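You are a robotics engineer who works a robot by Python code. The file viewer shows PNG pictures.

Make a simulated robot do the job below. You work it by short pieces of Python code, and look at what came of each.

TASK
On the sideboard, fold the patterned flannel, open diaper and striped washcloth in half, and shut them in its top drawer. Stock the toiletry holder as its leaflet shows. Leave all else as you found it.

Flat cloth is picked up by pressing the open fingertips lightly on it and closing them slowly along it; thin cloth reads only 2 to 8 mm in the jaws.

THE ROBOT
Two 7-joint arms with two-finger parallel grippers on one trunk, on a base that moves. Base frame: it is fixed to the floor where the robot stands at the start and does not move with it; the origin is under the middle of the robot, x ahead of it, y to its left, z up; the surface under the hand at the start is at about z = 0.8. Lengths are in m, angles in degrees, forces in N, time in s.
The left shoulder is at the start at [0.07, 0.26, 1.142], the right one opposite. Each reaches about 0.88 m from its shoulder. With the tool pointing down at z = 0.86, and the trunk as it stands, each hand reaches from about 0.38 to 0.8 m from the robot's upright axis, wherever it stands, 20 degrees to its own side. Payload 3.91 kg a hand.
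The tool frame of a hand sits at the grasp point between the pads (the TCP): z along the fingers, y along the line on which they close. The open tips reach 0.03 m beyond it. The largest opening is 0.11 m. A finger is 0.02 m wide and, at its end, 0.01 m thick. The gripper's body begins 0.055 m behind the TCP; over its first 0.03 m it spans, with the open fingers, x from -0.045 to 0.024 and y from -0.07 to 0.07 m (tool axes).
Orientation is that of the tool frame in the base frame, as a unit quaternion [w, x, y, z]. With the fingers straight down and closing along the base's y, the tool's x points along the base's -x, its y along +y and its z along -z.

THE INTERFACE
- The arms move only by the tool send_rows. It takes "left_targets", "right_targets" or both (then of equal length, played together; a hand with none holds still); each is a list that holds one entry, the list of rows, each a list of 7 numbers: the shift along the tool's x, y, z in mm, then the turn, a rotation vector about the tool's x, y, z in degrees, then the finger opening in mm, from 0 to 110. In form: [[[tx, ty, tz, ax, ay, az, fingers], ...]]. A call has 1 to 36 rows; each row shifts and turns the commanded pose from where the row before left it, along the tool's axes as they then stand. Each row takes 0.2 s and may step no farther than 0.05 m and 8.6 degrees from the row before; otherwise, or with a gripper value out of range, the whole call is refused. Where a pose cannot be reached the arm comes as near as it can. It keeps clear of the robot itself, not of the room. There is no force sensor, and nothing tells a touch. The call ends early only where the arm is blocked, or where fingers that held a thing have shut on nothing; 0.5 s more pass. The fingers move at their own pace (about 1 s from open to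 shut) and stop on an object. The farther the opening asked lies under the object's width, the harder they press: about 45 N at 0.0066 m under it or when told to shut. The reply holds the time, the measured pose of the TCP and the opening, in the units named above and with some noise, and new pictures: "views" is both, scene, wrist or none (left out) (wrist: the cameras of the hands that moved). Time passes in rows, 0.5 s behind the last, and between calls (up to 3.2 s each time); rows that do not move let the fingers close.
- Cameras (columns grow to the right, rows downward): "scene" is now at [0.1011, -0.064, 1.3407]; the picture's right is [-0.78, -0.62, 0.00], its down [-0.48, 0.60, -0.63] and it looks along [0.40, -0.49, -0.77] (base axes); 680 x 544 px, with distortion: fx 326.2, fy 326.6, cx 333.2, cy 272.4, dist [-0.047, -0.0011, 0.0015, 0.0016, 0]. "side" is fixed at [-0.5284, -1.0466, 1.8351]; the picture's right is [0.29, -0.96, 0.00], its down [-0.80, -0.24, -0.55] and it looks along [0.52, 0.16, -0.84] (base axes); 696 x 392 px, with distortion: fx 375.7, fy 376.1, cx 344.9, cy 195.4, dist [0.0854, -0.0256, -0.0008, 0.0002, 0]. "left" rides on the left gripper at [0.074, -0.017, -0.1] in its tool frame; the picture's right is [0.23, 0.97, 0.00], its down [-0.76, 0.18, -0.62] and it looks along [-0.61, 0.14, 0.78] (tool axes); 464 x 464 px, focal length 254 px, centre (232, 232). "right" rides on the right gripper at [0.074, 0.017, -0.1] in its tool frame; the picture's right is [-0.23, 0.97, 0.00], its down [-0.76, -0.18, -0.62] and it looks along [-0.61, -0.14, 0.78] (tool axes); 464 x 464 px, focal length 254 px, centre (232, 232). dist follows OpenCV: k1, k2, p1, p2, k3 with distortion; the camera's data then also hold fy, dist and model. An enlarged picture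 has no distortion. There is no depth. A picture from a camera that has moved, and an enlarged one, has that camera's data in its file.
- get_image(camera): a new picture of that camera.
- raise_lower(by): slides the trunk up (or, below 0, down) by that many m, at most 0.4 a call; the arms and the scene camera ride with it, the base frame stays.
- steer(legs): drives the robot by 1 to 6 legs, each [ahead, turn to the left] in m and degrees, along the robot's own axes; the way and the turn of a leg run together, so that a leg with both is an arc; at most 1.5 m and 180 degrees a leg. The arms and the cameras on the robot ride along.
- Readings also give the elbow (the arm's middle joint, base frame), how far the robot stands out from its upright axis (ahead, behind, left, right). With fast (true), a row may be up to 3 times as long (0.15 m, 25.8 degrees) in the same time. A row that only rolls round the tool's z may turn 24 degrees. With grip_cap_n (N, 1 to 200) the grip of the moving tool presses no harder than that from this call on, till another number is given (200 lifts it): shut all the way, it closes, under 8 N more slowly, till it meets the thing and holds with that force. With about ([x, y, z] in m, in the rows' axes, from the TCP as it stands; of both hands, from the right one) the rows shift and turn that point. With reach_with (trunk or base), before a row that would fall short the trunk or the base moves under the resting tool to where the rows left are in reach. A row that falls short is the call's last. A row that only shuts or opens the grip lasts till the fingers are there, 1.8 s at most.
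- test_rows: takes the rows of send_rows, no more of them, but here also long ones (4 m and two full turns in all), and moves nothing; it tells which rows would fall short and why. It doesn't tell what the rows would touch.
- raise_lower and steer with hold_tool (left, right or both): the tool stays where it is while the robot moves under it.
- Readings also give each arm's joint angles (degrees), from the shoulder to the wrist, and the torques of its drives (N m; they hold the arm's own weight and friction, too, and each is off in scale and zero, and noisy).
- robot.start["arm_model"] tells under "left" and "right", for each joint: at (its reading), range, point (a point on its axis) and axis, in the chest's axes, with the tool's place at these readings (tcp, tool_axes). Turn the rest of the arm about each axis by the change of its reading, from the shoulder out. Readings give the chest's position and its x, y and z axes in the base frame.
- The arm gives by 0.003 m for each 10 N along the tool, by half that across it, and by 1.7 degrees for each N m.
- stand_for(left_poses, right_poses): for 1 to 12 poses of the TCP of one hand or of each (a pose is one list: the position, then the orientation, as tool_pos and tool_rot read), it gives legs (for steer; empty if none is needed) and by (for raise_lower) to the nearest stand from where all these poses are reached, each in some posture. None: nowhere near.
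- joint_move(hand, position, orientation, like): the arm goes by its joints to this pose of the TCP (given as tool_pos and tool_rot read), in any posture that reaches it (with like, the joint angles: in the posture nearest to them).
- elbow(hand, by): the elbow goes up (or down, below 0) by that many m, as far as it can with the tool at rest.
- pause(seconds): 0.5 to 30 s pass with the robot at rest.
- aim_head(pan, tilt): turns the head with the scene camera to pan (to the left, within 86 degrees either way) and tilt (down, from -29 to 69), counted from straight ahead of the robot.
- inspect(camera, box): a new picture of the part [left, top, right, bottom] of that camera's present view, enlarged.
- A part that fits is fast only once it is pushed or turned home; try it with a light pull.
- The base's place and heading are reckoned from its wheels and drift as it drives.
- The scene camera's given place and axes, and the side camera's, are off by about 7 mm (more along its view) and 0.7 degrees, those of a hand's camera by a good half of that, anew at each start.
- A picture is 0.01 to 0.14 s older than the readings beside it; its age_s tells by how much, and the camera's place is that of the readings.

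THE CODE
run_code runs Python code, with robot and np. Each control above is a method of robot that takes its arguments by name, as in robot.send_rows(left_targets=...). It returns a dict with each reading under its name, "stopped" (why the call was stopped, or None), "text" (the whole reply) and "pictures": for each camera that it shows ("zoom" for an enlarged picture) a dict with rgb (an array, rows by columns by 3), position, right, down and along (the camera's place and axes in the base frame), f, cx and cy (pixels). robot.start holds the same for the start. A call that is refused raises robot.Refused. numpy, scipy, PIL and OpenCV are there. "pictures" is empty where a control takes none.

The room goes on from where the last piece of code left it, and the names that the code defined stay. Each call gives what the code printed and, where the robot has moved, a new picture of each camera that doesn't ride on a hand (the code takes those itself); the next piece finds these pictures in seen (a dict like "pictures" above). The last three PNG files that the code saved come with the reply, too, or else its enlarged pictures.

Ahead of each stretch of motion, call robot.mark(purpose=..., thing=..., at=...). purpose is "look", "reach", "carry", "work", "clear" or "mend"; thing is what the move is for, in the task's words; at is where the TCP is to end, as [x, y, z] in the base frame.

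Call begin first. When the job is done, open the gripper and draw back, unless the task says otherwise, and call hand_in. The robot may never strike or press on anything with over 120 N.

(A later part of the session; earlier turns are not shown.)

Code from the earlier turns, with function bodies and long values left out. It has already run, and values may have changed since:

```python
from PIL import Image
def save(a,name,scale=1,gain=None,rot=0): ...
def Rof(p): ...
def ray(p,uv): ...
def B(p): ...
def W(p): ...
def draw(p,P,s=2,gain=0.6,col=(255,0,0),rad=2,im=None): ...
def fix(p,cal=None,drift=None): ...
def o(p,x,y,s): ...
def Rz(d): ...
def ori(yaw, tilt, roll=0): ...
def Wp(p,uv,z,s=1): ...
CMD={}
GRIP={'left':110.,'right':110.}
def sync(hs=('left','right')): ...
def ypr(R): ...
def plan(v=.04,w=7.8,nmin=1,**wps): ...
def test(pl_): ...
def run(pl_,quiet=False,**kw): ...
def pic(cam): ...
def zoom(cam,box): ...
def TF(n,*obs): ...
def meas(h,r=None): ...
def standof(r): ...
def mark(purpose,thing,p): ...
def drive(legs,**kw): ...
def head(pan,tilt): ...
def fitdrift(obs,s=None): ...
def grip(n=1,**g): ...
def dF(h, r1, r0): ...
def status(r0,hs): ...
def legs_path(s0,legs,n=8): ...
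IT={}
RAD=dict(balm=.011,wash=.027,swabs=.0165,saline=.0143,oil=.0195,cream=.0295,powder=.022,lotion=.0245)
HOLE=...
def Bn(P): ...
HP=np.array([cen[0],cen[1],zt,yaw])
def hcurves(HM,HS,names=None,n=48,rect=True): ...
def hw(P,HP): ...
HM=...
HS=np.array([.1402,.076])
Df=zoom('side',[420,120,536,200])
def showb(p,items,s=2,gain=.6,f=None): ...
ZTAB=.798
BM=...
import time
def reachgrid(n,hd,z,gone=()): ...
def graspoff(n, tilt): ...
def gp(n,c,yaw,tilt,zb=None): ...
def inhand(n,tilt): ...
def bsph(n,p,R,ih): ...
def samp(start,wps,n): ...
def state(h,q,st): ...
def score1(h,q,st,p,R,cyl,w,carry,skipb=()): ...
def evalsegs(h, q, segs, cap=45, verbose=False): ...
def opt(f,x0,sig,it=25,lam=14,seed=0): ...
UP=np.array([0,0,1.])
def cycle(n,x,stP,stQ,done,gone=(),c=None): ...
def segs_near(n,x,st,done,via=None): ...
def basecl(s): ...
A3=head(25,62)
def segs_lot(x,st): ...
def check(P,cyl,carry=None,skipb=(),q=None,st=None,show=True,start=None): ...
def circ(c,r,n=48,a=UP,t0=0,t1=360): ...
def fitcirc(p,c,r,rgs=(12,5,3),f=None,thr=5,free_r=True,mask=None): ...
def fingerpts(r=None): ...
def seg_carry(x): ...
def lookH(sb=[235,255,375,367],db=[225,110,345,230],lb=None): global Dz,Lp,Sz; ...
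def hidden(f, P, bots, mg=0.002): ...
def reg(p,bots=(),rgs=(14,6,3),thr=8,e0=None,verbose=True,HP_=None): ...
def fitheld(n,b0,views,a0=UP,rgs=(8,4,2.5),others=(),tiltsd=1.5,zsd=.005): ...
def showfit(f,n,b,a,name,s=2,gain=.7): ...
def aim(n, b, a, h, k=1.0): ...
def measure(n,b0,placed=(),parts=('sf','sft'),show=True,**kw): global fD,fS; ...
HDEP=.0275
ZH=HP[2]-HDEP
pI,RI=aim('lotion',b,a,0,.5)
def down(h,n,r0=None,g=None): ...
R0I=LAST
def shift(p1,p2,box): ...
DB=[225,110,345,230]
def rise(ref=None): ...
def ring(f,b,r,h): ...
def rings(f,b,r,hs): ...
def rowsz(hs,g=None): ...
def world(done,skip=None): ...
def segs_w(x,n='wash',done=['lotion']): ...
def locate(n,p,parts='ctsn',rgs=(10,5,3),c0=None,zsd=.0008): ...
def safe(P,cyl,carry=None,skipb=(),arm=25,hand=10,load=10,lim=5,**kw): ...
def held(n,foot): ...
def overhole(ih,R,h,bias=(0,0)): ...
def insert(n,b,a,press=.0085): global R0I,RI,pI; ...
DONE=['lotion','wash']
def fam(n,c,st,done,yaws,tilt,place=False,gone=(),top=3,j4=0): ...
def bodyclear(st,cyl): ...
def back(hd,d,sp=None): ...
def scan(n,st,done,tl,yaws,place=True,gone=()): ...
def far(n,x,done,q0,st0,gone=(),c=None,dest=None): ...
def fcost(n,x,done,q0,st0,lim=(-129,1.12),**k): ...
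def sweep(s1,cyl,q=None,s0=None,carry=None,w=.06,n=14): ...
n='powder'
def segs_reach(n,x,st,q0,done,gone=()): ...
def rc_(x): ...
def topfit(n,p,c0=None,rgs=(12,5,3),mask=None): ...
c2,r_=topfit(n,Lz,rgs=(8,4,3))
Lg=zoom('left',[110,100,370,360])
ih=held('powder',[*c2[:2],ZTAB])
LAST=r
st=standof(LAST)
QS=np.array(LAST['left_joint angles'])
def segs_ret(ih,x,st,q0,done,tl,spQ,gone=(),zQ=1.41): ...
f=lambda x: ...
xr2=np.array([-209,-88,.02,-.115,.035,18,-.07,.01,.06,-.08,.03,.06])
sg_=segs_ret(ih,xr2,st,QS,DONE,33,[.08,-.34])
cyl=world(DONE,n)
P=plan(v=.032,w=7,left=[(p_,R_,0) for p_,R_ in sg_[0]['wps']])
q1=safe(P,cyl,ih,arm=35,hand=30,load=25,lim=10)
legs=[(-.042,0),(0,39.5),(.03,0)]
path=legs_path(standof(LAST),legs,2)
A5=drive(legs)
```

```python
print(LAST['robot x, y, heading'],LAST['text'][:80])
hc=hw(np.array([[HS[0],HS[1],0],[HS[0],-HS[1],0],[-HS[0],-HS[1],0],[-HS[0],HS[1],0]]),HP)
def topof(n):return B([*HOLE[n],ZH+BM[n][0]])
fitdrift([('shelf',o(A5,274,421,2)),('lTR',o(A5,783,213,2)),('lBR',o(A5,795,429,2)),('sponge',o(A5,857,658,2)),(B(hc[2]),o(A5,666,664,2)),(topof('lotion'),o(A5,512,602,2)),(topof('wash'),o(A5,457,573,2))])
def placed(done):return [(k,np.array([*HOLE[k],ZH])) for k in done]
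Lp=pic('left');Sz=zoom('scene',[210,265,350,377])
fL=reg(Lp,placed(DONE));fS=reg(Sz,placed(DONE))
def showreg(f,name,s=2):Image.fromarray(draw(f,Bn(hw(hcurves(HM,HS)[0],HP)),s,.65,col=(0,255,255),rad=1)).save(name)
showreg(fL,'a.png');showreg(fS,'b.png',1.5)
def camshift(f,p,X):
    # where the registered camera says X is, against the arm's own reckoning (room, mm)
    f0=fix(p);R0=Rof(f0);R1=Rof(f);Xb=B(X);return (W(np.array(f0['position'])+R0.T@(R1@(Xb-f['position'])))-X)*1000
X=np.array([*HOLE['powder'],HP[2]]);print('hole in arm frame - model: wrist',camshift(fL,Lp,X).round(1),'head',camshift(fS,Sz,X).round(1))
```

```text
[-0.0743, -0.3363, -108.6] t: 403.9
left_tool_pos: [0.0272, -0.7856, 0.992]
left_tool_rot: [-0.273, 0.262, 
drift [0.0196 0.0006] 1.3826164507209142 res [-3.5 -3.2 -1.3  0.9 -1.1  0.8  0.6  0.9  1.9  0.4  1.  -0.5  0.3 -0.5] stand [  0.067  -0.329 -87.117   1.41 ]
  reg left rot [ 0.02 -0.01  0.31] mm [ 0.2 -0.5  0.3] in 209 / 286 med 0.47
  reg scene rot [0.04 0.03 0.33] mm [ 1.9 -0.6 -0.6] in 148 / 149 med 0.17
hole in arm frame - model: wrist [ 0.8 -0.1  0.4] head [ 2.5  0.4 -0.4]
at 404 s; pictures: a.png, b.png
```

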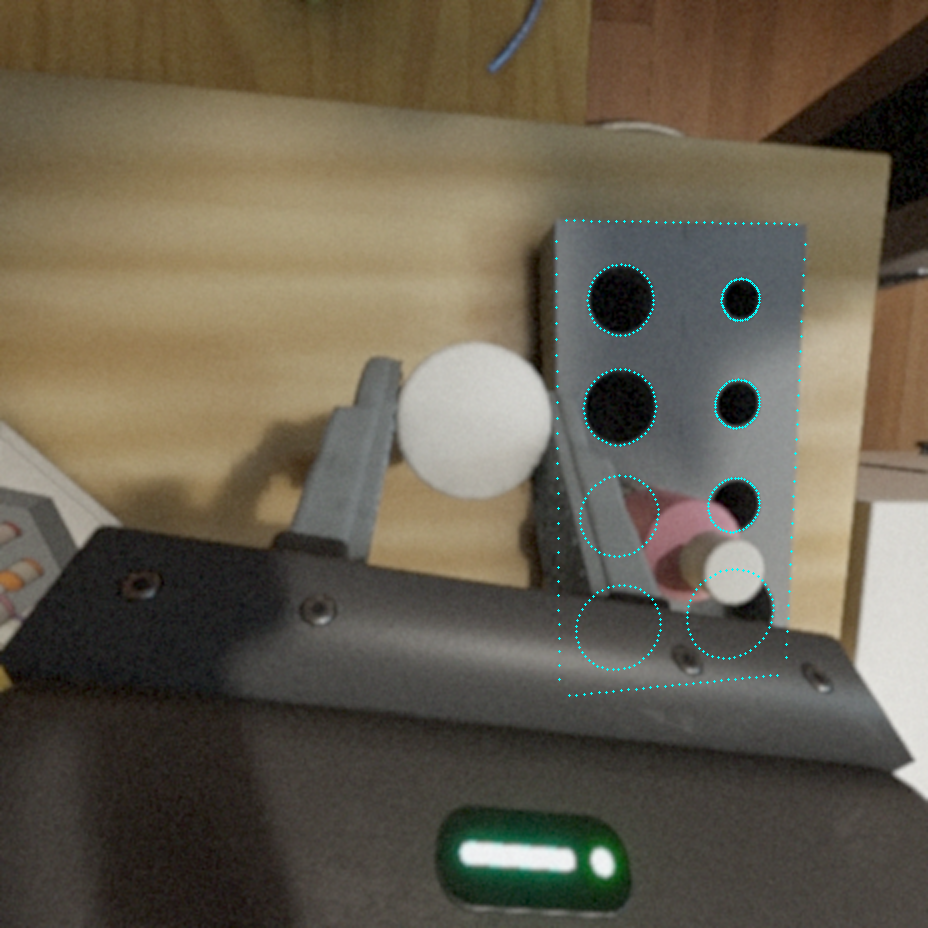

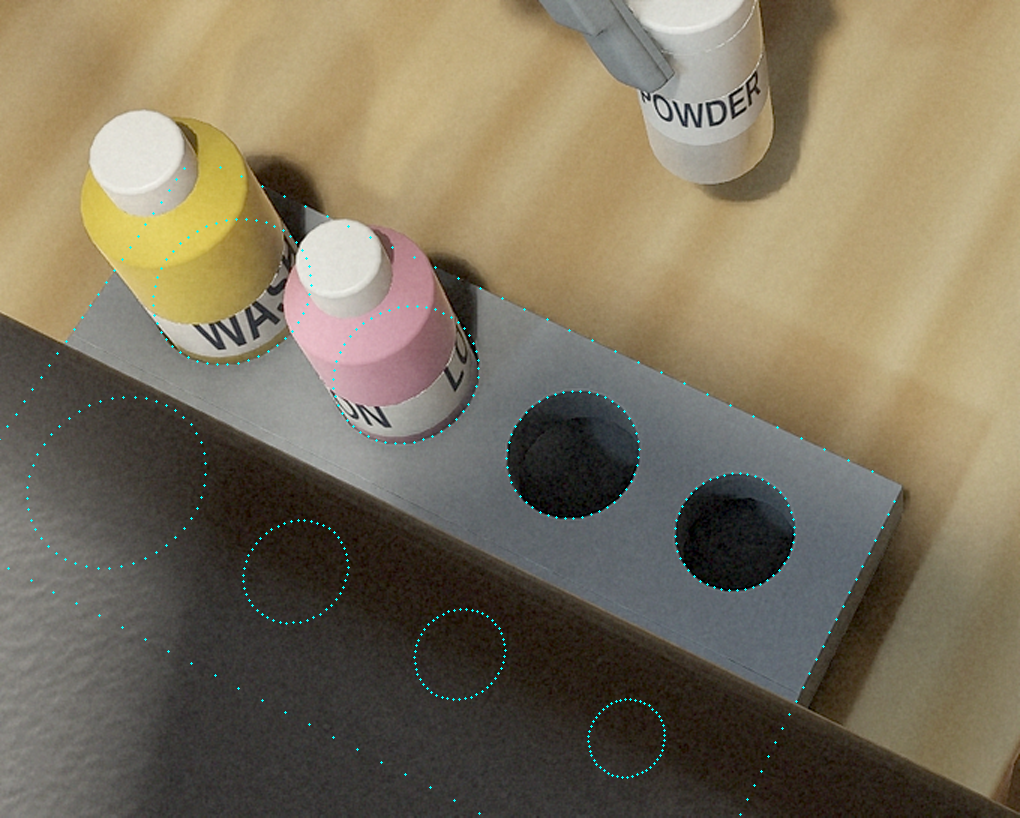

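```python
Rq=ori(-210,33);pq=overhole(ih,Rq,.009,(.001,0));p0,R0=CMD['left']
P=plan(v=.022,w=5,left=[(pq+[-.002,-.03,.028],ori(-207,33),0),(pq+UP*.012,Rq,0),(pq,Rq,0)]);q1=safe(P,cyl,ih,('holder',),hand=12,load=12)
check({'left':[(pq-UP*.036,Rq,48)]},cyl,q=q1,start=(pq,Rq))
run(P);SB=[215,265,355,377]
lookH(sb=SB,db=DB);p,R=meas('left');b0=p+R@ih[1][0];print('kin',((b0-[*HOLE[n],HP[2]])*1000).round(1))
b,a=measure(n,b0,DONE,parts=('sf','sft'))
```

```text
7 rows; q [  78.   49. -129.  117.  -33.    2. -156.] maxdq 3 {'lim7': 16, 'lim3': 18, 'load-lotion': 19, 'hand-lotion': 26}
1 rows; q [  73.   47. -130.  112.  -30.    2. -159.] maxdq 6 {'hand-lotion': 10, 'lim7': 13}
t 405.8 stopped None stand [  0.068  -0.332 -87.117   1.41 ]
  left [ 0.3211 -0.6118  0.9545] [149.9  33.3   0.2] err [ 0.4 -2.3 -1.2] 0.4 grip 0.0405 
     q [  75.    50.5 -125.2  117.1  -35.9    2.1 -157.2] elb [ 0.59 -0.64  1.33] leaflet -0.01 
     tq [15.56, 2.35, 5.78, 5.56, 0.4, 0.62, 0.01]
kin [ 0.8 -2.2  7.8]
  reg scene rot [ 0.06 -0.02  0.18] mm [ 2.3  1.4 -2.8] in 105 / 110 med 0.15
  reg side rot [0.05 0.01 0.02] mm [ 1.2 -1.8  3.8] in 244 / 247 med 0.15
  foot-hole mm [-4.1  0.7  8.7] lean deg [ 0.38 -0.24] sd [0.13 0.11 0.31] med 0.25
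at 406 s; pictures: scene, side, c.png, a.png, b.png
```

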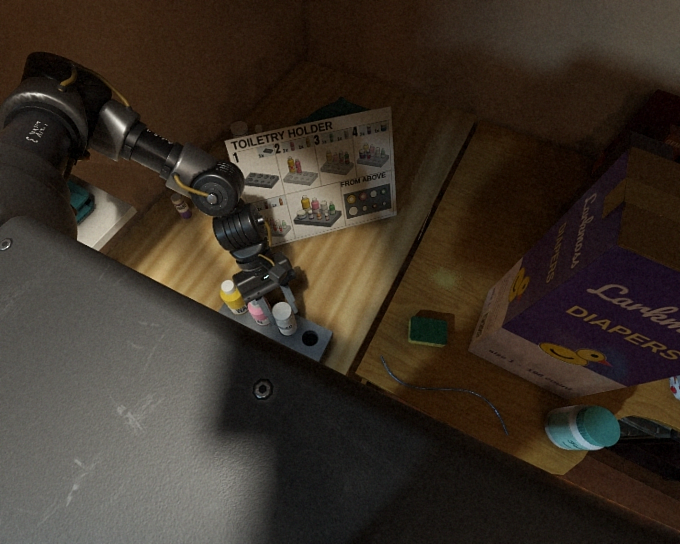

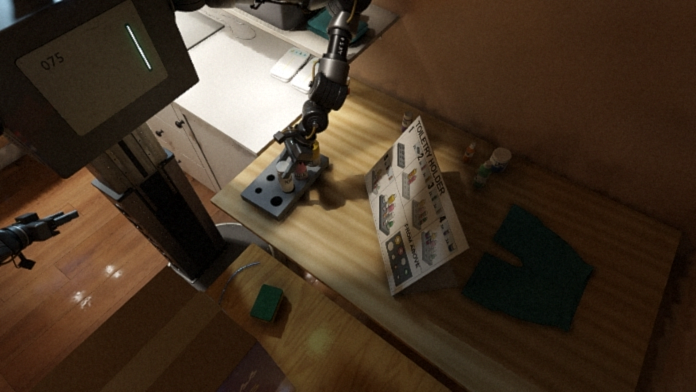

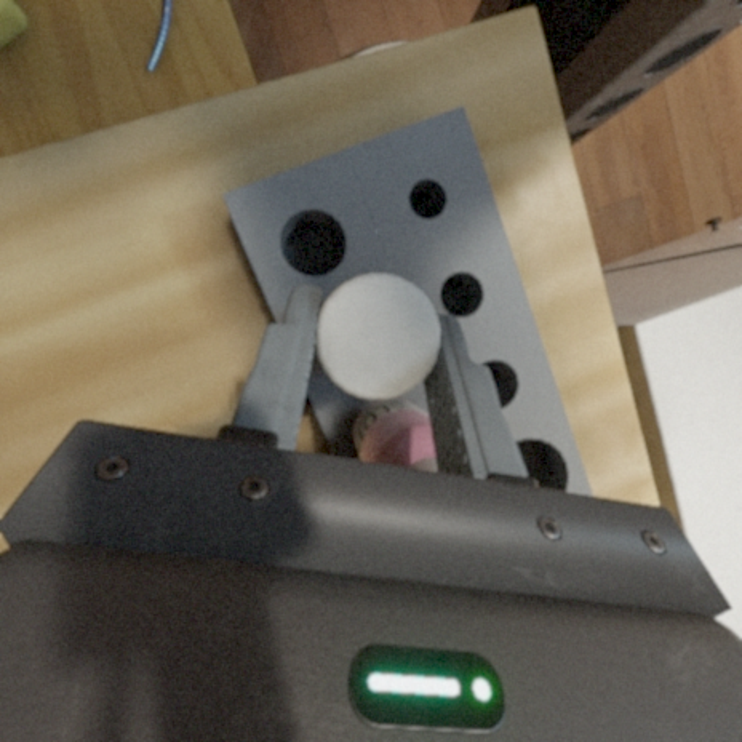

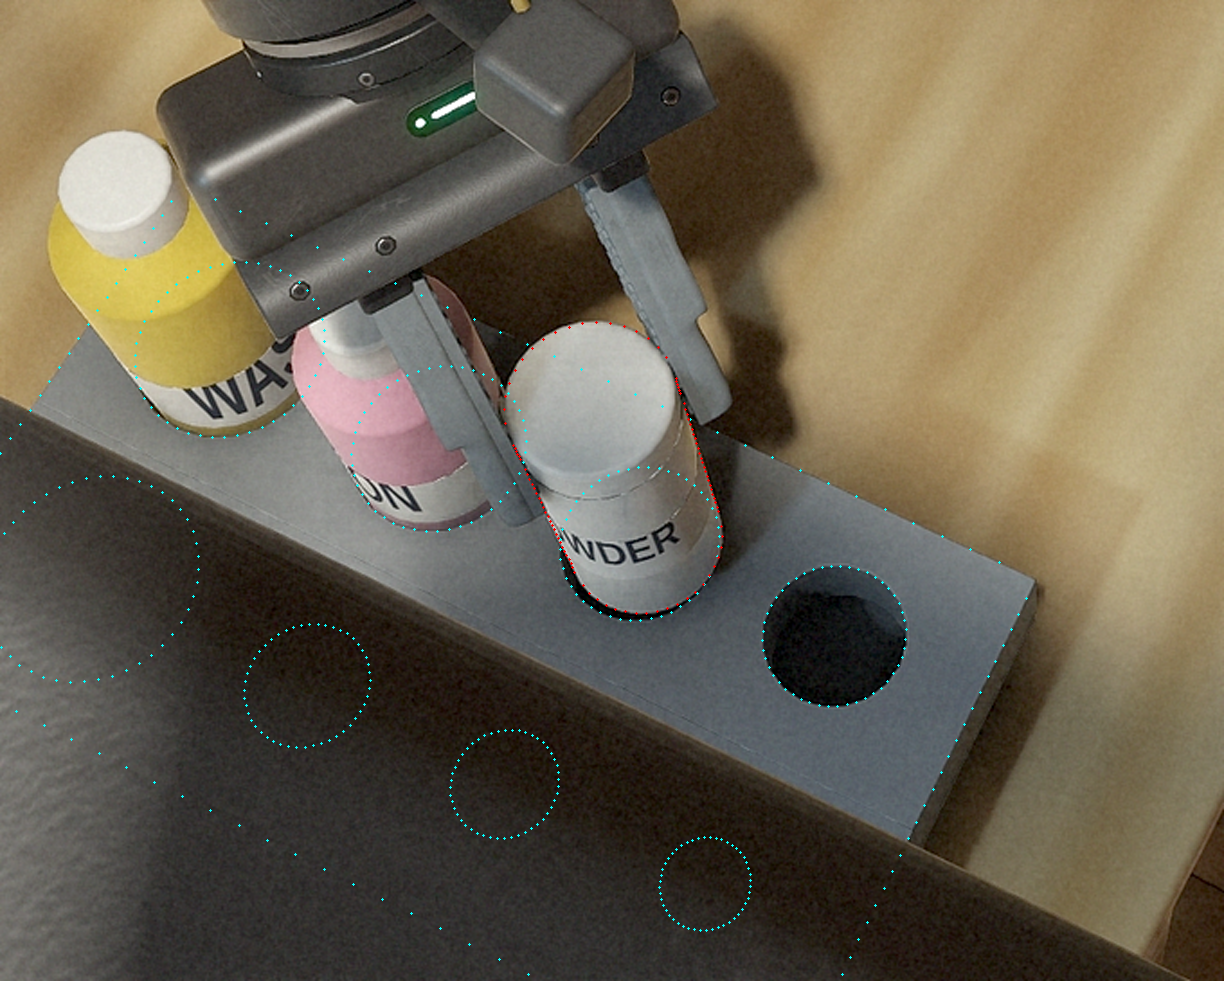

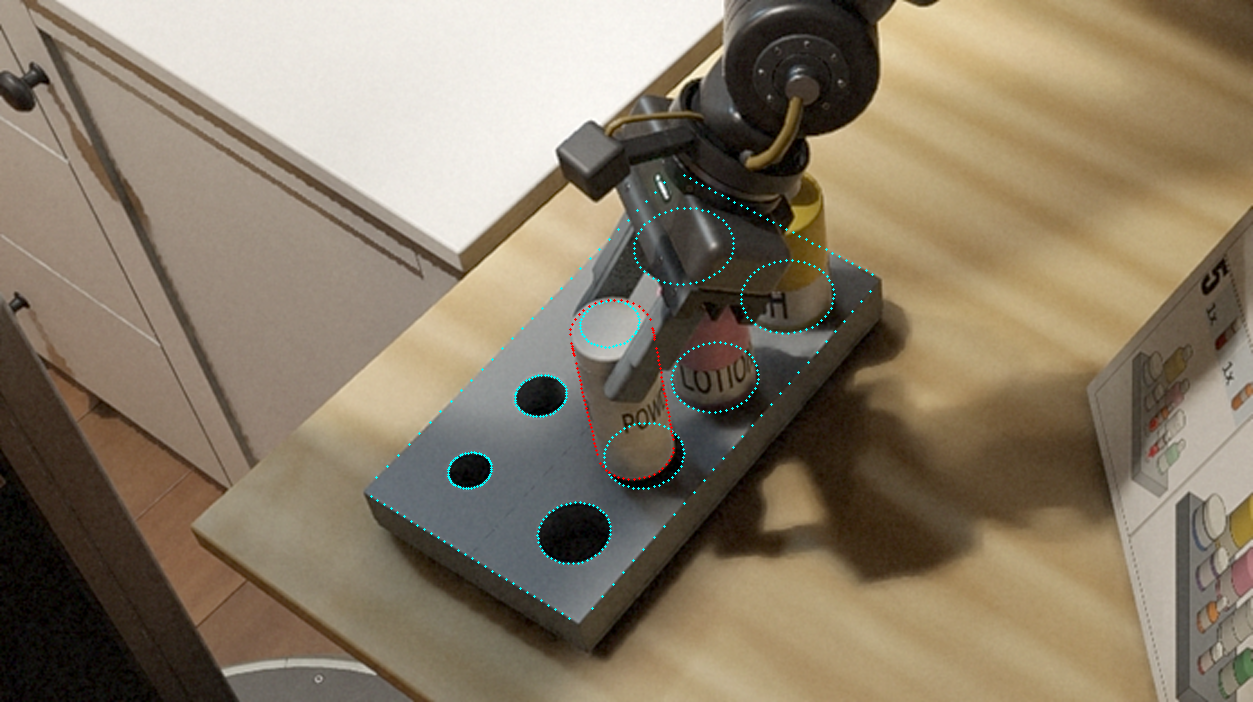

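```python
Sz=zoom('scene',SB);Dz=zoom('side',DB);b2,a2=measure(n,b,DONE,parts=('sf','sft'),show=False,rgs=(4,2.5))
assert np.linalg.norm(b2-b)<.001
def insert(n,b,a,press=.0085):
    global pI,RI,R0I,E0
    pI,RI=aim(n,b,a,0,.6);R0I=LAST;E0=(meas('left')[0]-CMD['left'][0])*1000;mark('work',n,pI-UP*HDEP)
    h0=b[2]-HP[2];big=np.hypot(*(b[:2]-HOLE[n]))>.0025
    run(rowsz(([h0-.001,h0-.003] if big else [h0-.002])+[h0*.4,0,-.005]),quiet=True);e=(meas('left')[0]-CMD['left'][0])*1000-E0;print('entered err',e.round(1),'dF',dF('left',LAST,R0I).round(1))
    if e[2]>1.6:raise RuntimeError('resists at the rim')
    run(rowsz([-.012,-.021,-.027,-.027-press*.6,-.027-press]),quiet=True);ft=(meas('left')[0]-pI)*1000-E0;print('pressed foot',ft.round(1),'dF',dF('left',LAST,R0I).round(1))
    run({'left':[(pI+UP*(ft[2]/1000-.0006),RI,GRIP['left'])]},quiet=True);print('eased',((meas('left')[0]-pI)*1000-E0).round(1),dF('left',LAST,R0I).round(1));return ft
ft=insert(n,(b+b2)/2,a2);lookH(sb=SB,db=DB)
```

```text
reg scene rot [ 0.05 -0.03  0.17] mm [ 2.2  1.5 -2.7] in 97 / 99 med 0.16
  reg side rot [0.04 0.01 0.02] mm [ 1.1 -1.6  3.9] in 249 / 252 med 0.16
  foot-hole mm [-4.2  0.7  8.9] lean deg [ 0.44 -0.27] sd [0.13 0.11 0.31] med 0.29
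entered err [0.2 0.3 0.2] dF [ 0.1 -0.2  0.2]
pressed foot [ -0.2  -0.1 -26.7] dF [ 3.7  0.8 26.4]
eased [ -0.2  -0.2 -26.6] [-1.   0.8  2.8]
at 409 s; pictures: scene, side, a.png, b.png, c.png
```

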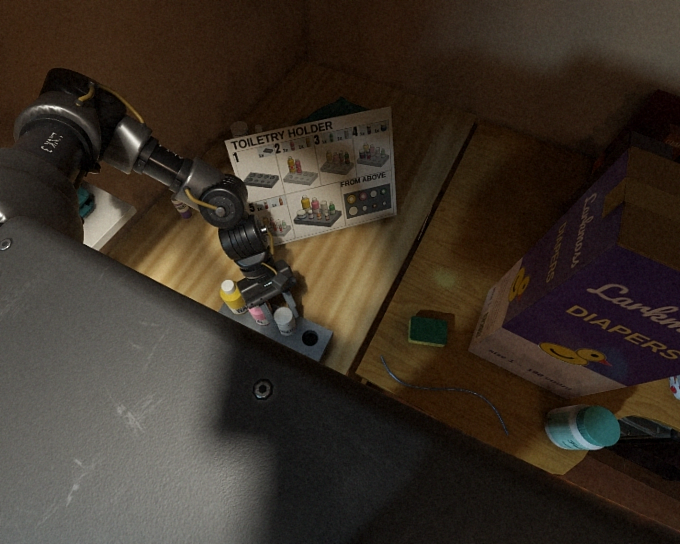

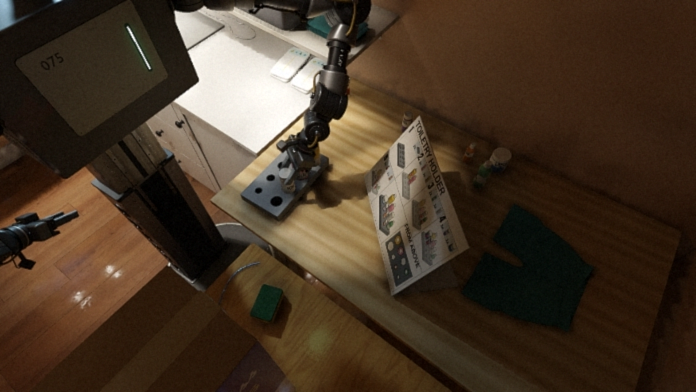

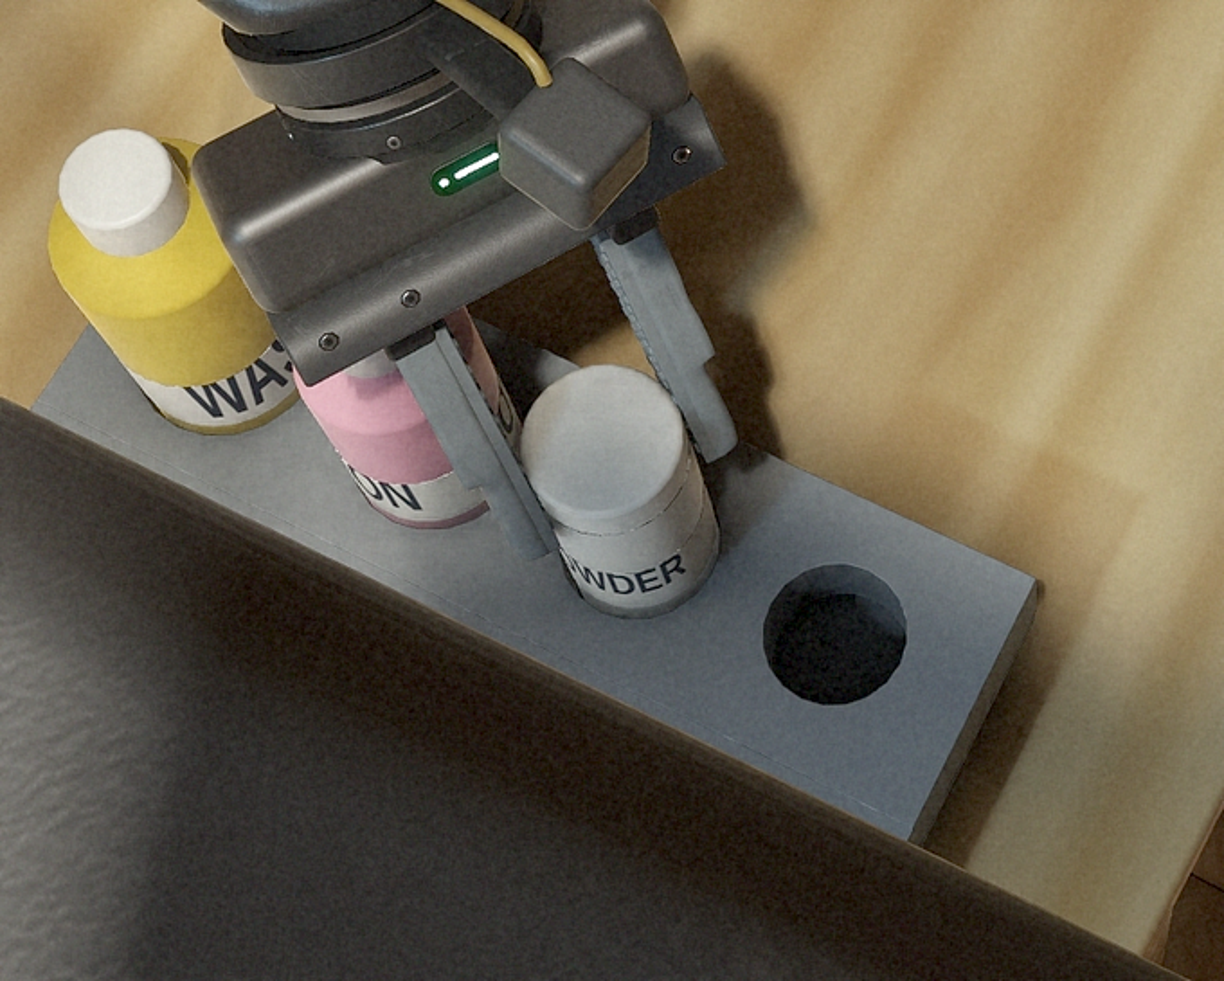

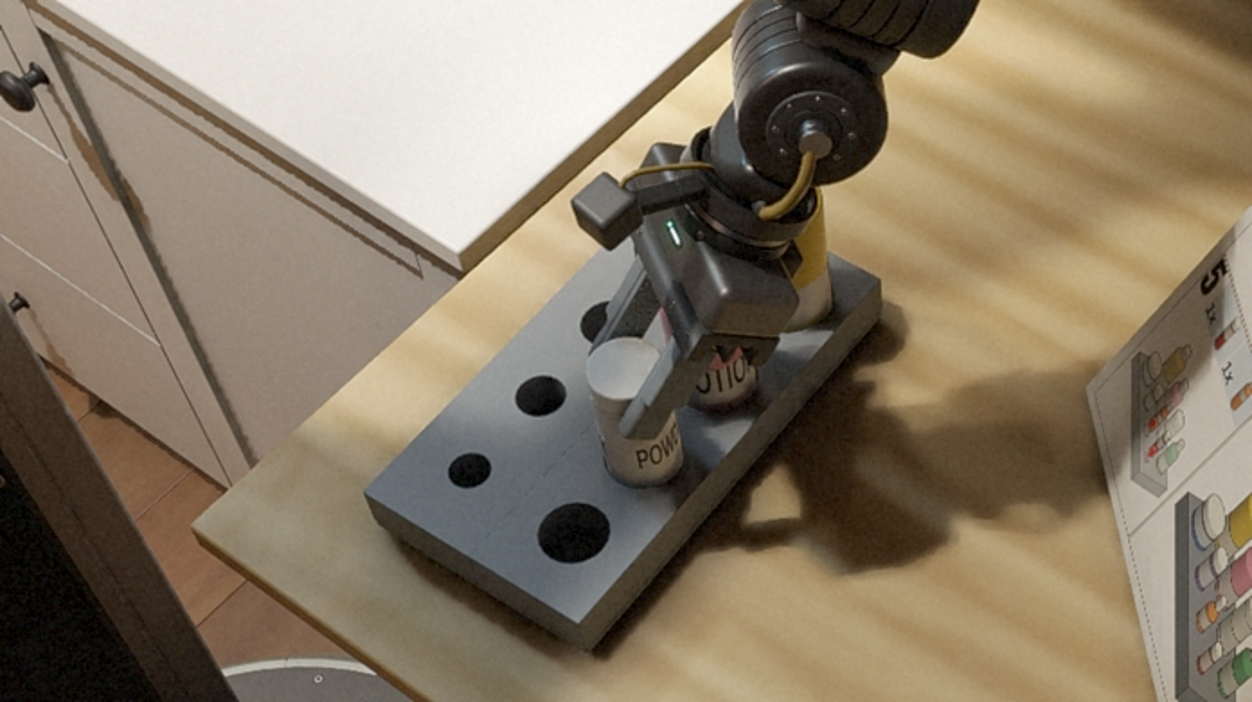

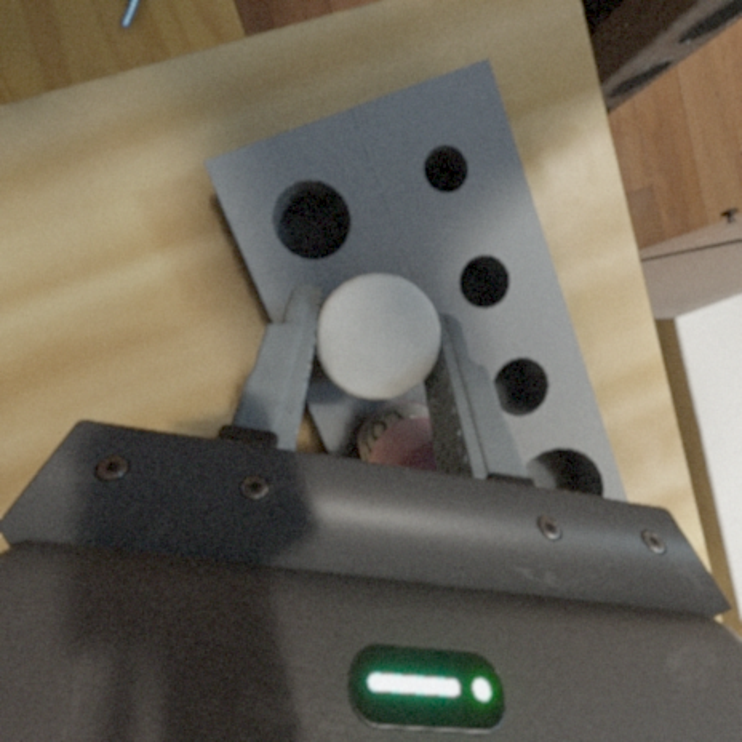

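```python
DONE=['lotion','wash','powder'];n='oil';st0=standof(LAST);SP=st0[:2];QS=np.array(LAST['left_joint angles']);t0=time.time()
TF('oil',o(Df,805,419,2),o(A3,672,250,2));TF('cream',o(Df,930,340,2),o(A3,638,242,2))
x0=np.array([31,-75,-200,-114,1.25,-92, .40,-.70,1.08,-165,25, 0,0,.06, 0,-.06,.1,15, -.03,0,.06]);sg=np.array([2,5,6,2.5,.015,4, .02,.02,.02,10,5, .03,.03,.02, .02,.02,.02,8, .03,.03,.02])
f=lambda x:fcost(n,x,DONE,QS,st0);print(f(x0),time.time()-t0)
xp,bf=opt(f,x0,sg,it=36);print(xp.round(3).tolist(),bf,time.time()-t0);evalsegs('left',QS,far(n,xp,DONE,QS,st0),verbose=True)[:3]
```

```text
oil [ 0.7243 -1.0867  0.9089] [0.0001, 0.0001]
cream [ 0.8174 -1.1028  0.8681] [0.0015, 0.0015]
292.77105386062203 0.09798288345336914
[34.337, -77.379, -206.431, -102.181, 1.263, -86.167, 0.44, -0.714, 1.048, -165.763, 37.075, 0.001, -0.029, 0.08, 0.002, -0.093, 0.095, 21.414, -0.037, -0.007, 0.114] 36.304393004852294 45.95261096954346
    leave [-87.12   1.41] [  86.   75. -118.  115.  -33.   11. -133.] worst 58 lim4 elb [ 0.7  -0.5   1.39]
    reach [-102.18    1.41] [  90.   66. -111.   45.  -40.    9.  -77.] worst 51 move arm-shelf elb [ 0.6 -0.7  1.4]
    grasp [-102.18    1.26] [  79.   59. -111.   31.  -32.   17.  -75.] worst 39 arm-leaflet elb [ 0.56 -0.73  1.21]
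    lift [-102.18    1.26] [  86.   61. -112.   35.  -37.   15.  -77.] worst 69 arm-leaflet elb [ 0.58 -0.72  1.24]
    in [-102.18    1.41] [  86.   48. -114.  124.  -38.   -1. -120.] worst 50 lim4 elb [ 0.51 -0.78  1.38]
    hover [-86.17   1.41] [  74.   44. -120.  121.  -36.   -4. -145.] worst 43 lim4 elb [ 0.59 -0.64  1.31]
    insert [-86.17   1.41] [  69.   42. -121.  116.  -34.   -3. -149.] worst 68 lim7 elb [ 0.58 -0.64  1.29]
at 409 s; pictures: none, as the robot has not moved
```

```python
def campos(p,r_st):
    return Rz(r_st[2]).T@(W(fix(p)['position'])-[r_st[0],r_st[1],r_st[3]])
cp_=campos(Sz,st0);print('pan25 tilt62',cp_.round(4))
for uv in[(60,430),(690,745)]:
    o_,v=ray(fix(A5),(uv[0]/2,uv[1]/2));v=Rz(st0[2]).T@W(v);print((v/-v[2]).round(3))
print(robot.start['pictures']['scene']['position'],robot.start['chest position'],robot.start['head pan, tilt'])
for hd in(-96,-101):
    def f1(x):
        y=x.copy();y[3]=y[5]=hd;return fcost(n,y,DONE,QS,st0)
    x1,bf=opt(f1,xp,sg*.6,it=16);x1[3]=x1[5]=hd;print(x1.round(3).tolist(),bf);evalsegs('left',QS,far(n,x1,DONE,QS,st0),verbose=True)
```

```text
pan25 tilt62 [0.1136 0.027  0.181 ]
[ 0.176  1.455 -1.   ]
[ 0.182  0.051 -1.   ]
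[ 0.1011 -0.064   1.3407] [0.0002, -0.0003, 1.1415] [-51.4, 50.7]
[36.071, -71.306, -213.505, -96.0, 1.232, -96.0, 0.413, -0.721, 1.07, -170.007, 33.732, 0.028, -0.027, 0.068, 0.002, -0.122, 0.03, 24.845, -0.054, -0.005, 0.127] 38.989760672533954
    leave [-87.12   1.41] [  90.   70. -117.  118.  -39.    9. -129.] worst 54 lim4 elb [ 0.69 -0.52  1.4 ]
    reach [-96.     1.41] [  93.   56. -110.   44.  -43.    4.  -72.] worst 67 move lim4 elb [ 0.59 -0.69  1.41]
    grasp [-96.     1.23] [  84.   49. -111.   29.  -37.   12.  -72.] worst 31 arm-leaflet elb [ 0.56 -0.72  1.19]
    lift [-96.     1.23] [  89.   51. -111.   33.  -41.   10.  -73.] worst 58 arm-leaflet elb [ 0.57 -0.72  1.22]
    in [-96.     1.41] [  78.   57. -118.  117.  -30.    1. -133.] worst 66 lim4 elb [ 0.6  -0.68  1.35]
    hover [-96.     1.41] [  73.   54. -124.  125.  -33.   -3. -152.] worst 45 lim4 elb [ 0.58 -0.69  1.32]
    insert [-96.     1.41] [  68.   51. -124.  119.  -30.   -3. -155.] worst 50 lim7 elb [ 0.57 -0.69  1.3 ]
[34.911, -78.738, -218.571, -101.0, 1.258, -101.0, 0.439, -0.722, 1.008, -181.606, 31.95, 0.038, -0.016, 0.1, 0.015, -0.101, 0.012, 13.505, -0.017, -0.021, 0.157] 36.52632088343463
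    leave [-87.12   1.41] [  84.   65. -121.  106.  -38.   15. -146.] worst 51 lim7 elb [ 0.67 -0.55  1.38]
    reach [-101.      1.41] [  90.   65. -111.   44.  -40.   10.  -78.] worst 68 move lim7 elb [ 0.6 -0.7  1.4]
    grasp [-101.      1.26] [  80.   57. -111.   30.  -32.   18.  -76.] worst 37 arm-leaflet elb [ 0.56 -0.73  1.21]
    lift [-101.      1.26] [  86.   60. -112.   35.  -37.   16.  -78.] worst 68 arm-leaflet elb [ 0.58 -0.72  1.23]
    in [-101.      1.41] [  80.   60. -126.  117.  -31.    6. -147.] worst 63 lim3 elb [ 0.58 -0.71  1.36]
    hover [-101.      1.41] [  75.   57. -129.  127.  -31.   -5. -154.] worst 39 lim4 elb [ 0.57 -0.72  1.33]
    insert [-101.      1.41] [  70.   54. -129.  121.  -27.   -5. -158.] worst 42 lim7 elb [ 0.56 -0.72  1.31]
at 409 s; pictures: none, as the robot has not moved
```

```python
IT['oil'][:2]=[.723,-1.087];IT['cream'][:2]=[.823,-1.102]
p0,R0=CMD['left'];GRIP['left']=52;A=(np.array([.42,-.71,1.05]),ori(-175,33))
P=plan(v=.03,w=6.5,left=[(p0+[0,-.002,.02],R0,52),(p0+[.004,-.012,.055],R0,52),(A[0],A[1],52)]);GRIP['left']=0
qA=safe(P,world(DONE),hand=4);assert sweep(SP+[-104,1.41],world(DONE),q=qA)>30
mark('clear','powder',A[0]);run(grip(left=52),quiet=True);run(P,quiet=True)
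mark('reach','oil',[.72,-1.08,.925]);A6=drive([(0,-13)]);A6=head(8,50);save(A6['rgb'],'a.png',2,.65)
```

```text
9 rows; q [  88.   70. -119.  116.  -39.   10. -135.] maxdq 5 {'hand-lotion': 8, 'lim7': 12, 'hand-powder': 15, 'lim4': 22, 'arm-towel': 65}
sweep {}
t 413.3 stopped None stand [   0.066   -0.334 -100.317    1.41 ]
  left [ 0.3217 -0.7846  1.0479] [171.5  33.3  -0.4] err [0. 0. 0.] 0.0 grip 0.0514 
     q [  87.3   69.6 -117.7  115.2  -39.5   10.8 -135.6] elb [ 0.59 -0.69  1.39] leaflet -0.059 
     tq [12.85, 1.06, 7.46, 1.92, 0.69, 0.61, -0.03]
  right [-0.1257 -0.1273  0.8751] [  6.3  56.9 161. ] err [0. 0. 0.] 0.0 grip 0.0397 
     q [-49.8  52.4 -46.1 100.7 -26.7   8.4 -59.2] elb [-0.47 -0.12  1.23] chest 0.195 
     tq [-10.45, 8.04, -2.98, 4.58, -1.2, 0.53, 0.05]
at 414 s; pictures: scene, side, a.png
```

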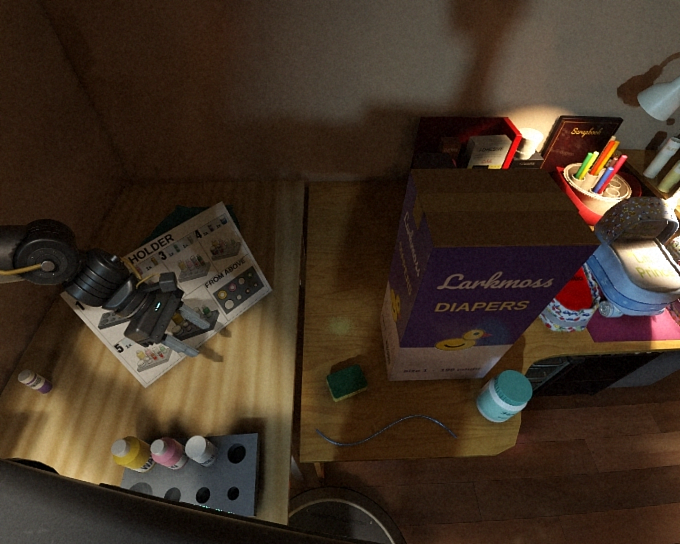

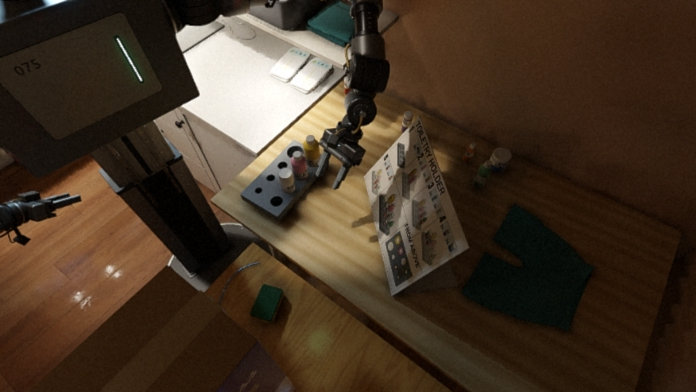

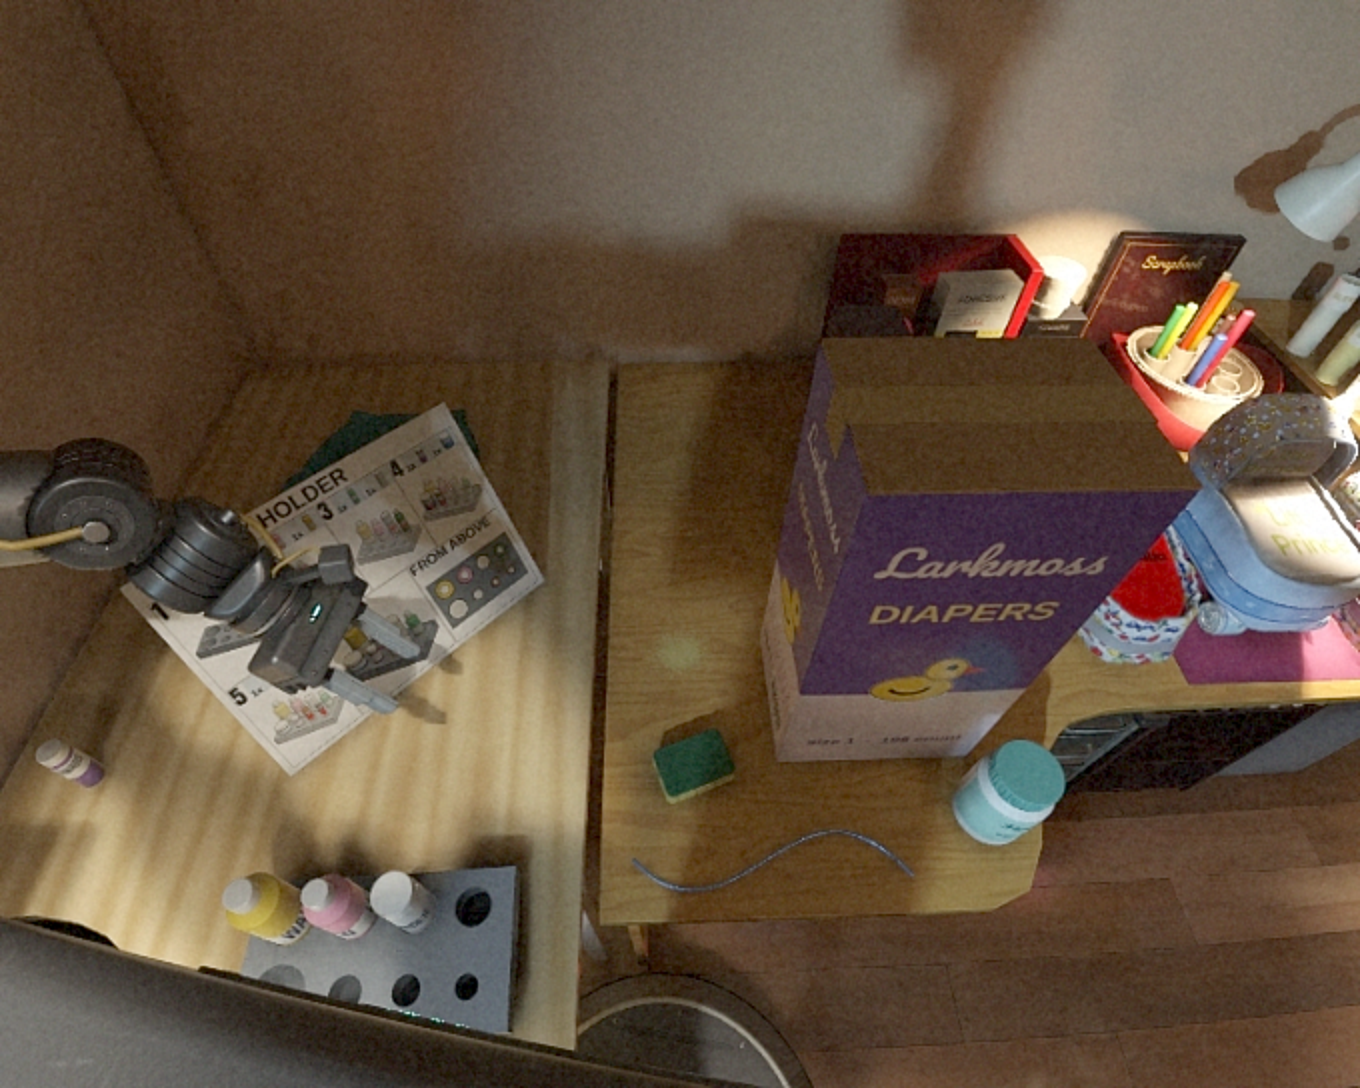

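```python
fitdrift([('lTR',o(A6,444,403,2)),('lBR',o(A6,544,580,2)),('lBL',o(A6,291,775,2)),('sponge',o(A6,692,762,2)),(B(hc[2]),o(A6,516,866,2)),(topof('lotion'),o(A6,317,894,2)),(topof('powder'),o(A6,393,893,2)),(B(IT['swabs']),o(A6,52,752,2))])
st=standof(LAST);SP=st[:2];QS=np.array(LAST['left_joint angles']);print(basecl(st))
def rc_(x):
    c,w,T,Q=evalsegs('left',QS,segs_reach(n,x,st,QS,DONE),cap=55);return c+max(0,33-Q[-1][3])**2*.4+max(0,x[0]-36)*3
xr,bf=opt(rc_,[35,-76,1.24,.04,-.02,.09],[1.5,4,.015,.02,.02,.02],it=18);print(xr.round(3),bf);evalsegs('left',QS,segs_reach(n,xr,st,QS,DONE),verbose=True)[:3]
```

```text
drift [0.0115 0.0036] 2.004341185689876 res [ 0.  -0.  -0.   0.1  0.3  0.4  0.8 -0.1  0.6  0.1 -0.6 -1.2  0.1  0.4 -3.1 -0.5] stand [  0.062  -0.331 -99.696   1.41 ]
{'sb': 0.051, 'leg': 0.062, 'desk': 0.025}
[ 34.475 -69.93    1.193  -0.041  -0.025   0.086] 20.788391720921194
    reach [-99.7    1.41] [  99.   61. -110.   42.  -51.    4.  -75.] worst 85 lim5 elb [ 0.59 -0.7   1.43]
    grasp [-99.7    1.19] [  90.   56. -111.   31.  -44.   11.  -74.] worst 40 arm-leaflet elb [ 0.56 -0.73  1.18]
at 414 s; pictures: none, as the robot has not moved
```

```python
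tl,yp,zP=34.5,-71,1.195
sg_=segs_reach(n,[tl,yp,zP,-.03,-.02,.08],st,QS,DONE)
P=plan(v=.036,w=7,left=[(p_,R_,56) for p_,R_ in sg_[0]['wps']]);q1=safe(P,world(DONE),arm=35,hand=25);test(P)
assert sweep(st[:3]+[zP],world(DONE),q=q1,w=.056)>20
mark('reach','oil',gp(n,IT[n][:2],yp,tl)[0]);run(P,quiet=True)
def trunk(z):
    global LAST
    r=robot.raise_lower(by=float(z-standof(LAST)[3]));LAST=r;sync();s=standof(r);print('trunk',np.round(s,3),r['stopped'],'q',r['left_joint angles'],'tcp',CMD['left'][0].round(4))
print(LAST['left_joint angles']);assert sweep(st[:3]+[zP],world(DONE),w=.056)>20
trunk(zP)
Lz=zoom('left',[60,40,380,360]);Image.fromarray(showb(Lz,{k:[*IT[k][:2],ZTAB] for k in('oil','cream','saline')},2,.55)).save('a.png')
Dz=zoom('side',[390,90,550,210]);save(Dz['rgb'],'b.png',1.6,.55)
```

```text
18 rows; q [  98.   61. -110.   42.  -50.    5.  -76.] maxdq 12 {'lim5': 29, 'lim4': 29}
test: every row is in reach
sweep {'hand-oil': 48, 'arm-shelf': 61, 'arm-leaflet': 72, 'arm-towel': 81}
[97.1, 62.4, -105.8, 42.2, -51.8, 2.9, -78.0]
sweep {'hand-oil': 47, 'arm-shelf': 56, 'arm-towel': 75}
trunk [  0.062  -0.331 -99.696   1.195] None q [99.0, 62.3, -110.3, 43.3, -50.4, 4.3, -75.8] tcp [ 0.7155 -1.0625  0.9813]
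at 422 s; pictures: scene, side, a.png, b.png
```

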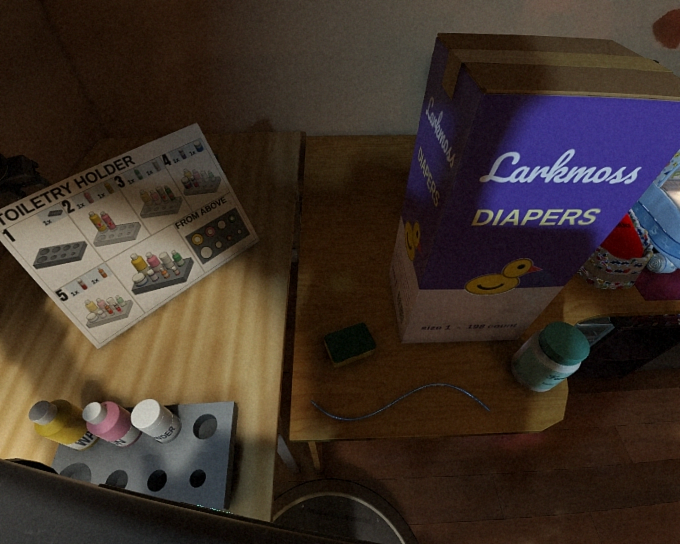

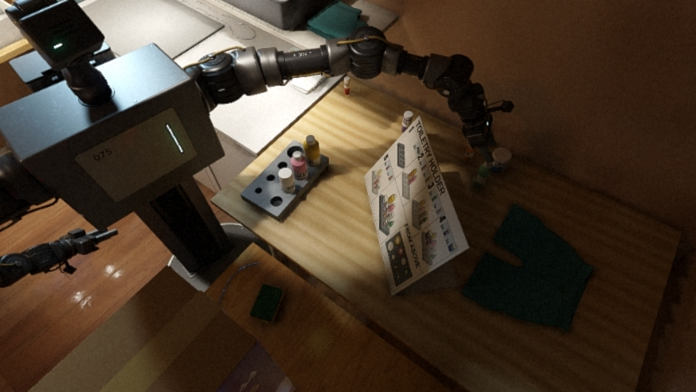

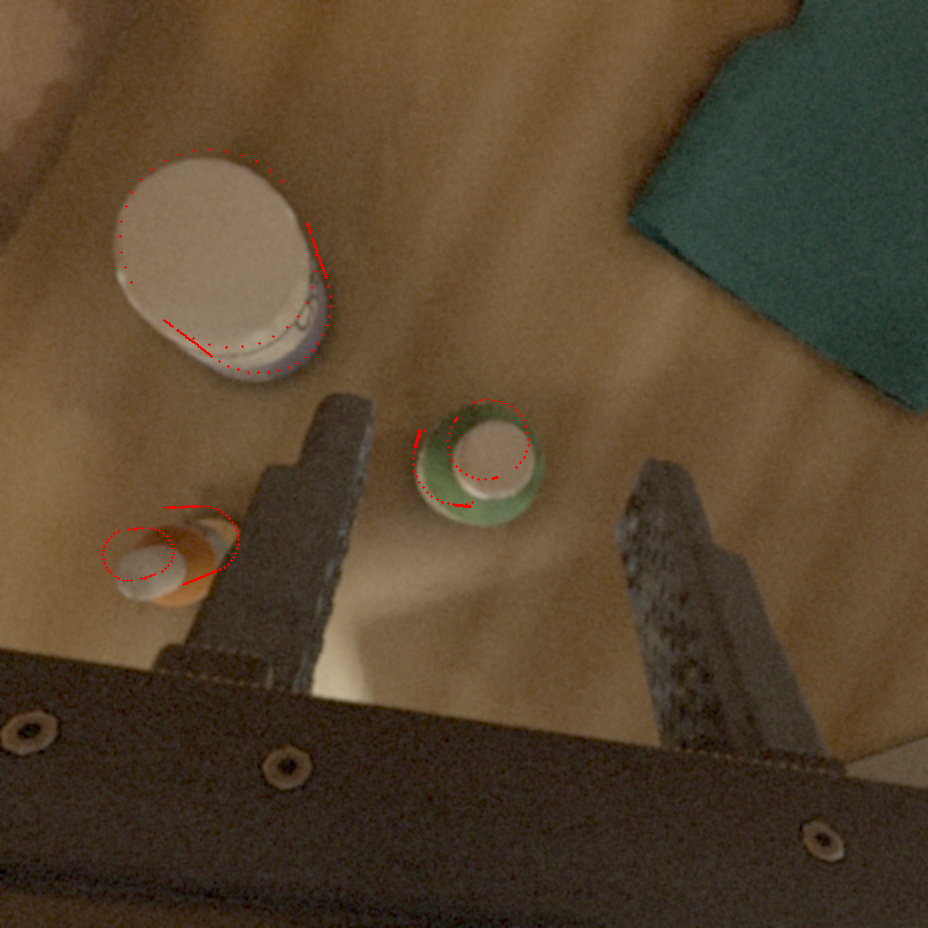

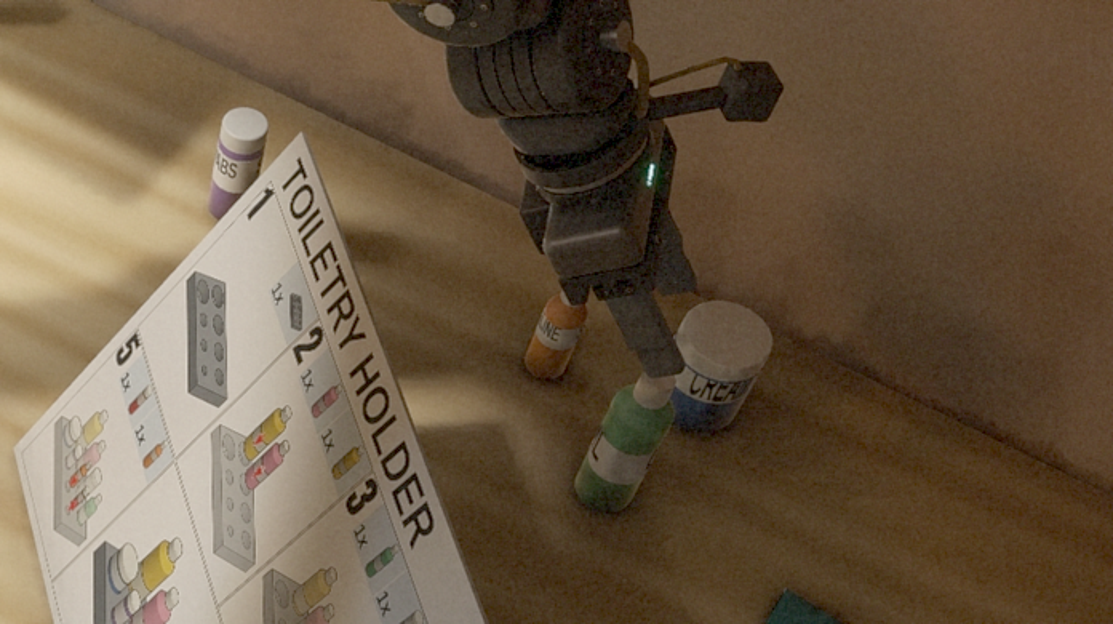

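```python
for k,uv in(('cream',(213,250)),('saline',(152,571)),('oil',(495,457))):
    c,r_=topfit(k,Lz,Wp(Lz,uv,ZTAB+BM[k][0]-.001,2),(4,2.5));IT[k][:2]=c[:2]
cb,_=fitcirc(Lz,np.array([*IT['oil'][:2],ZTAB+BM['oil'][4]]),RAD['oil'],(4,2.5));IT['oil'][:2]=(IT['oil'][:2]+cb[:2])/2
def approach(n,yp,tl,done,v=.010,arm=28,hand=12,gone=(),box=[120,110,350,340]):
    global Lz,c2
    c=np.array([*IT[n][:2],ZTAB+BM[n][0]-.001]);pg,Rg=gp(n,c,yp,tl);P=plan(v=v,left=[(pg,Rg,GRIP['left'])]);safe(P,[k for k in world(done,n) if k[0] not in gone],arm=arm,hand=hand)
    r0=LAST;mark('reach',n,pg);run(P,quiet=True);status(r0,['left'])
    Lz=zoom('left',box);c2,r_=topfit(n,Lz,rgs=(9,4,3));p,R=meas('left');off=R.T@(c2-p)*1000;print('top in tool',off.round(1),'want',(R.T@(c-pg)*1000).round(1));save(Lz['rgb'],'a.png',1.6,.55);return off
def close(box=[120,110,350,340]):
    global Lg
    run(grip(left=0),quiet=True);print('grip',LAST['left_grip_width'],'err',((meas('left')[0]-CMD['left'][0])*1000).round(1),LAST['left_joint angles']);Lg=zoom('left',box);save(np.hstack([Lz['rgb'],Lg['rgb']]),'a.png',1.4,.55)
off=approach(n,yp,tl,DONE)
assert abs(off[1])<1.6
close()
```

```text
circle [ 0.8232 -1.0983] z 0.864 dia 57.4 n 52 med 0.28
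  circle [ 0.7875 -1.0067] z 0.882 dia 17.1 n 53 med 0.64
  circle [ 0.7193 -1.0825] z 0.913 dia 21.6 n 72 med 0.35
  circle [ 0.7207 -1.0815] z 0.882 dia 36.5 n 50 med 0.58
7 rows; q [  90.   58. -110.   36.  -43.    9.  -74.] maxdq 2 {'lim4': 34, 'lim5': 34, 'lim3': 37, 'arm-leaflet': 38, 'arm-shelf': 59}
  left tip [ 0.7186 -1.0814  0.8996] err [-0.8 -0.5 -0.3] dF [-0.3 -3.8 -4.5] grip 0.0546
  circle [ 0.7188 -1.083 ] z 0.913 dia 21.0 n 69 med 0.49
top in tool [-0.4  0.4 18.4] want [-0.9 -0.1 18.4]
grip 0.0193 err [-0.9 -0.3  0.5] [90.0, 58.3, -109.6, 35.5, -43.7, 8.9, -74.4]
at 424 s; pictures: scene, side, a.png
```

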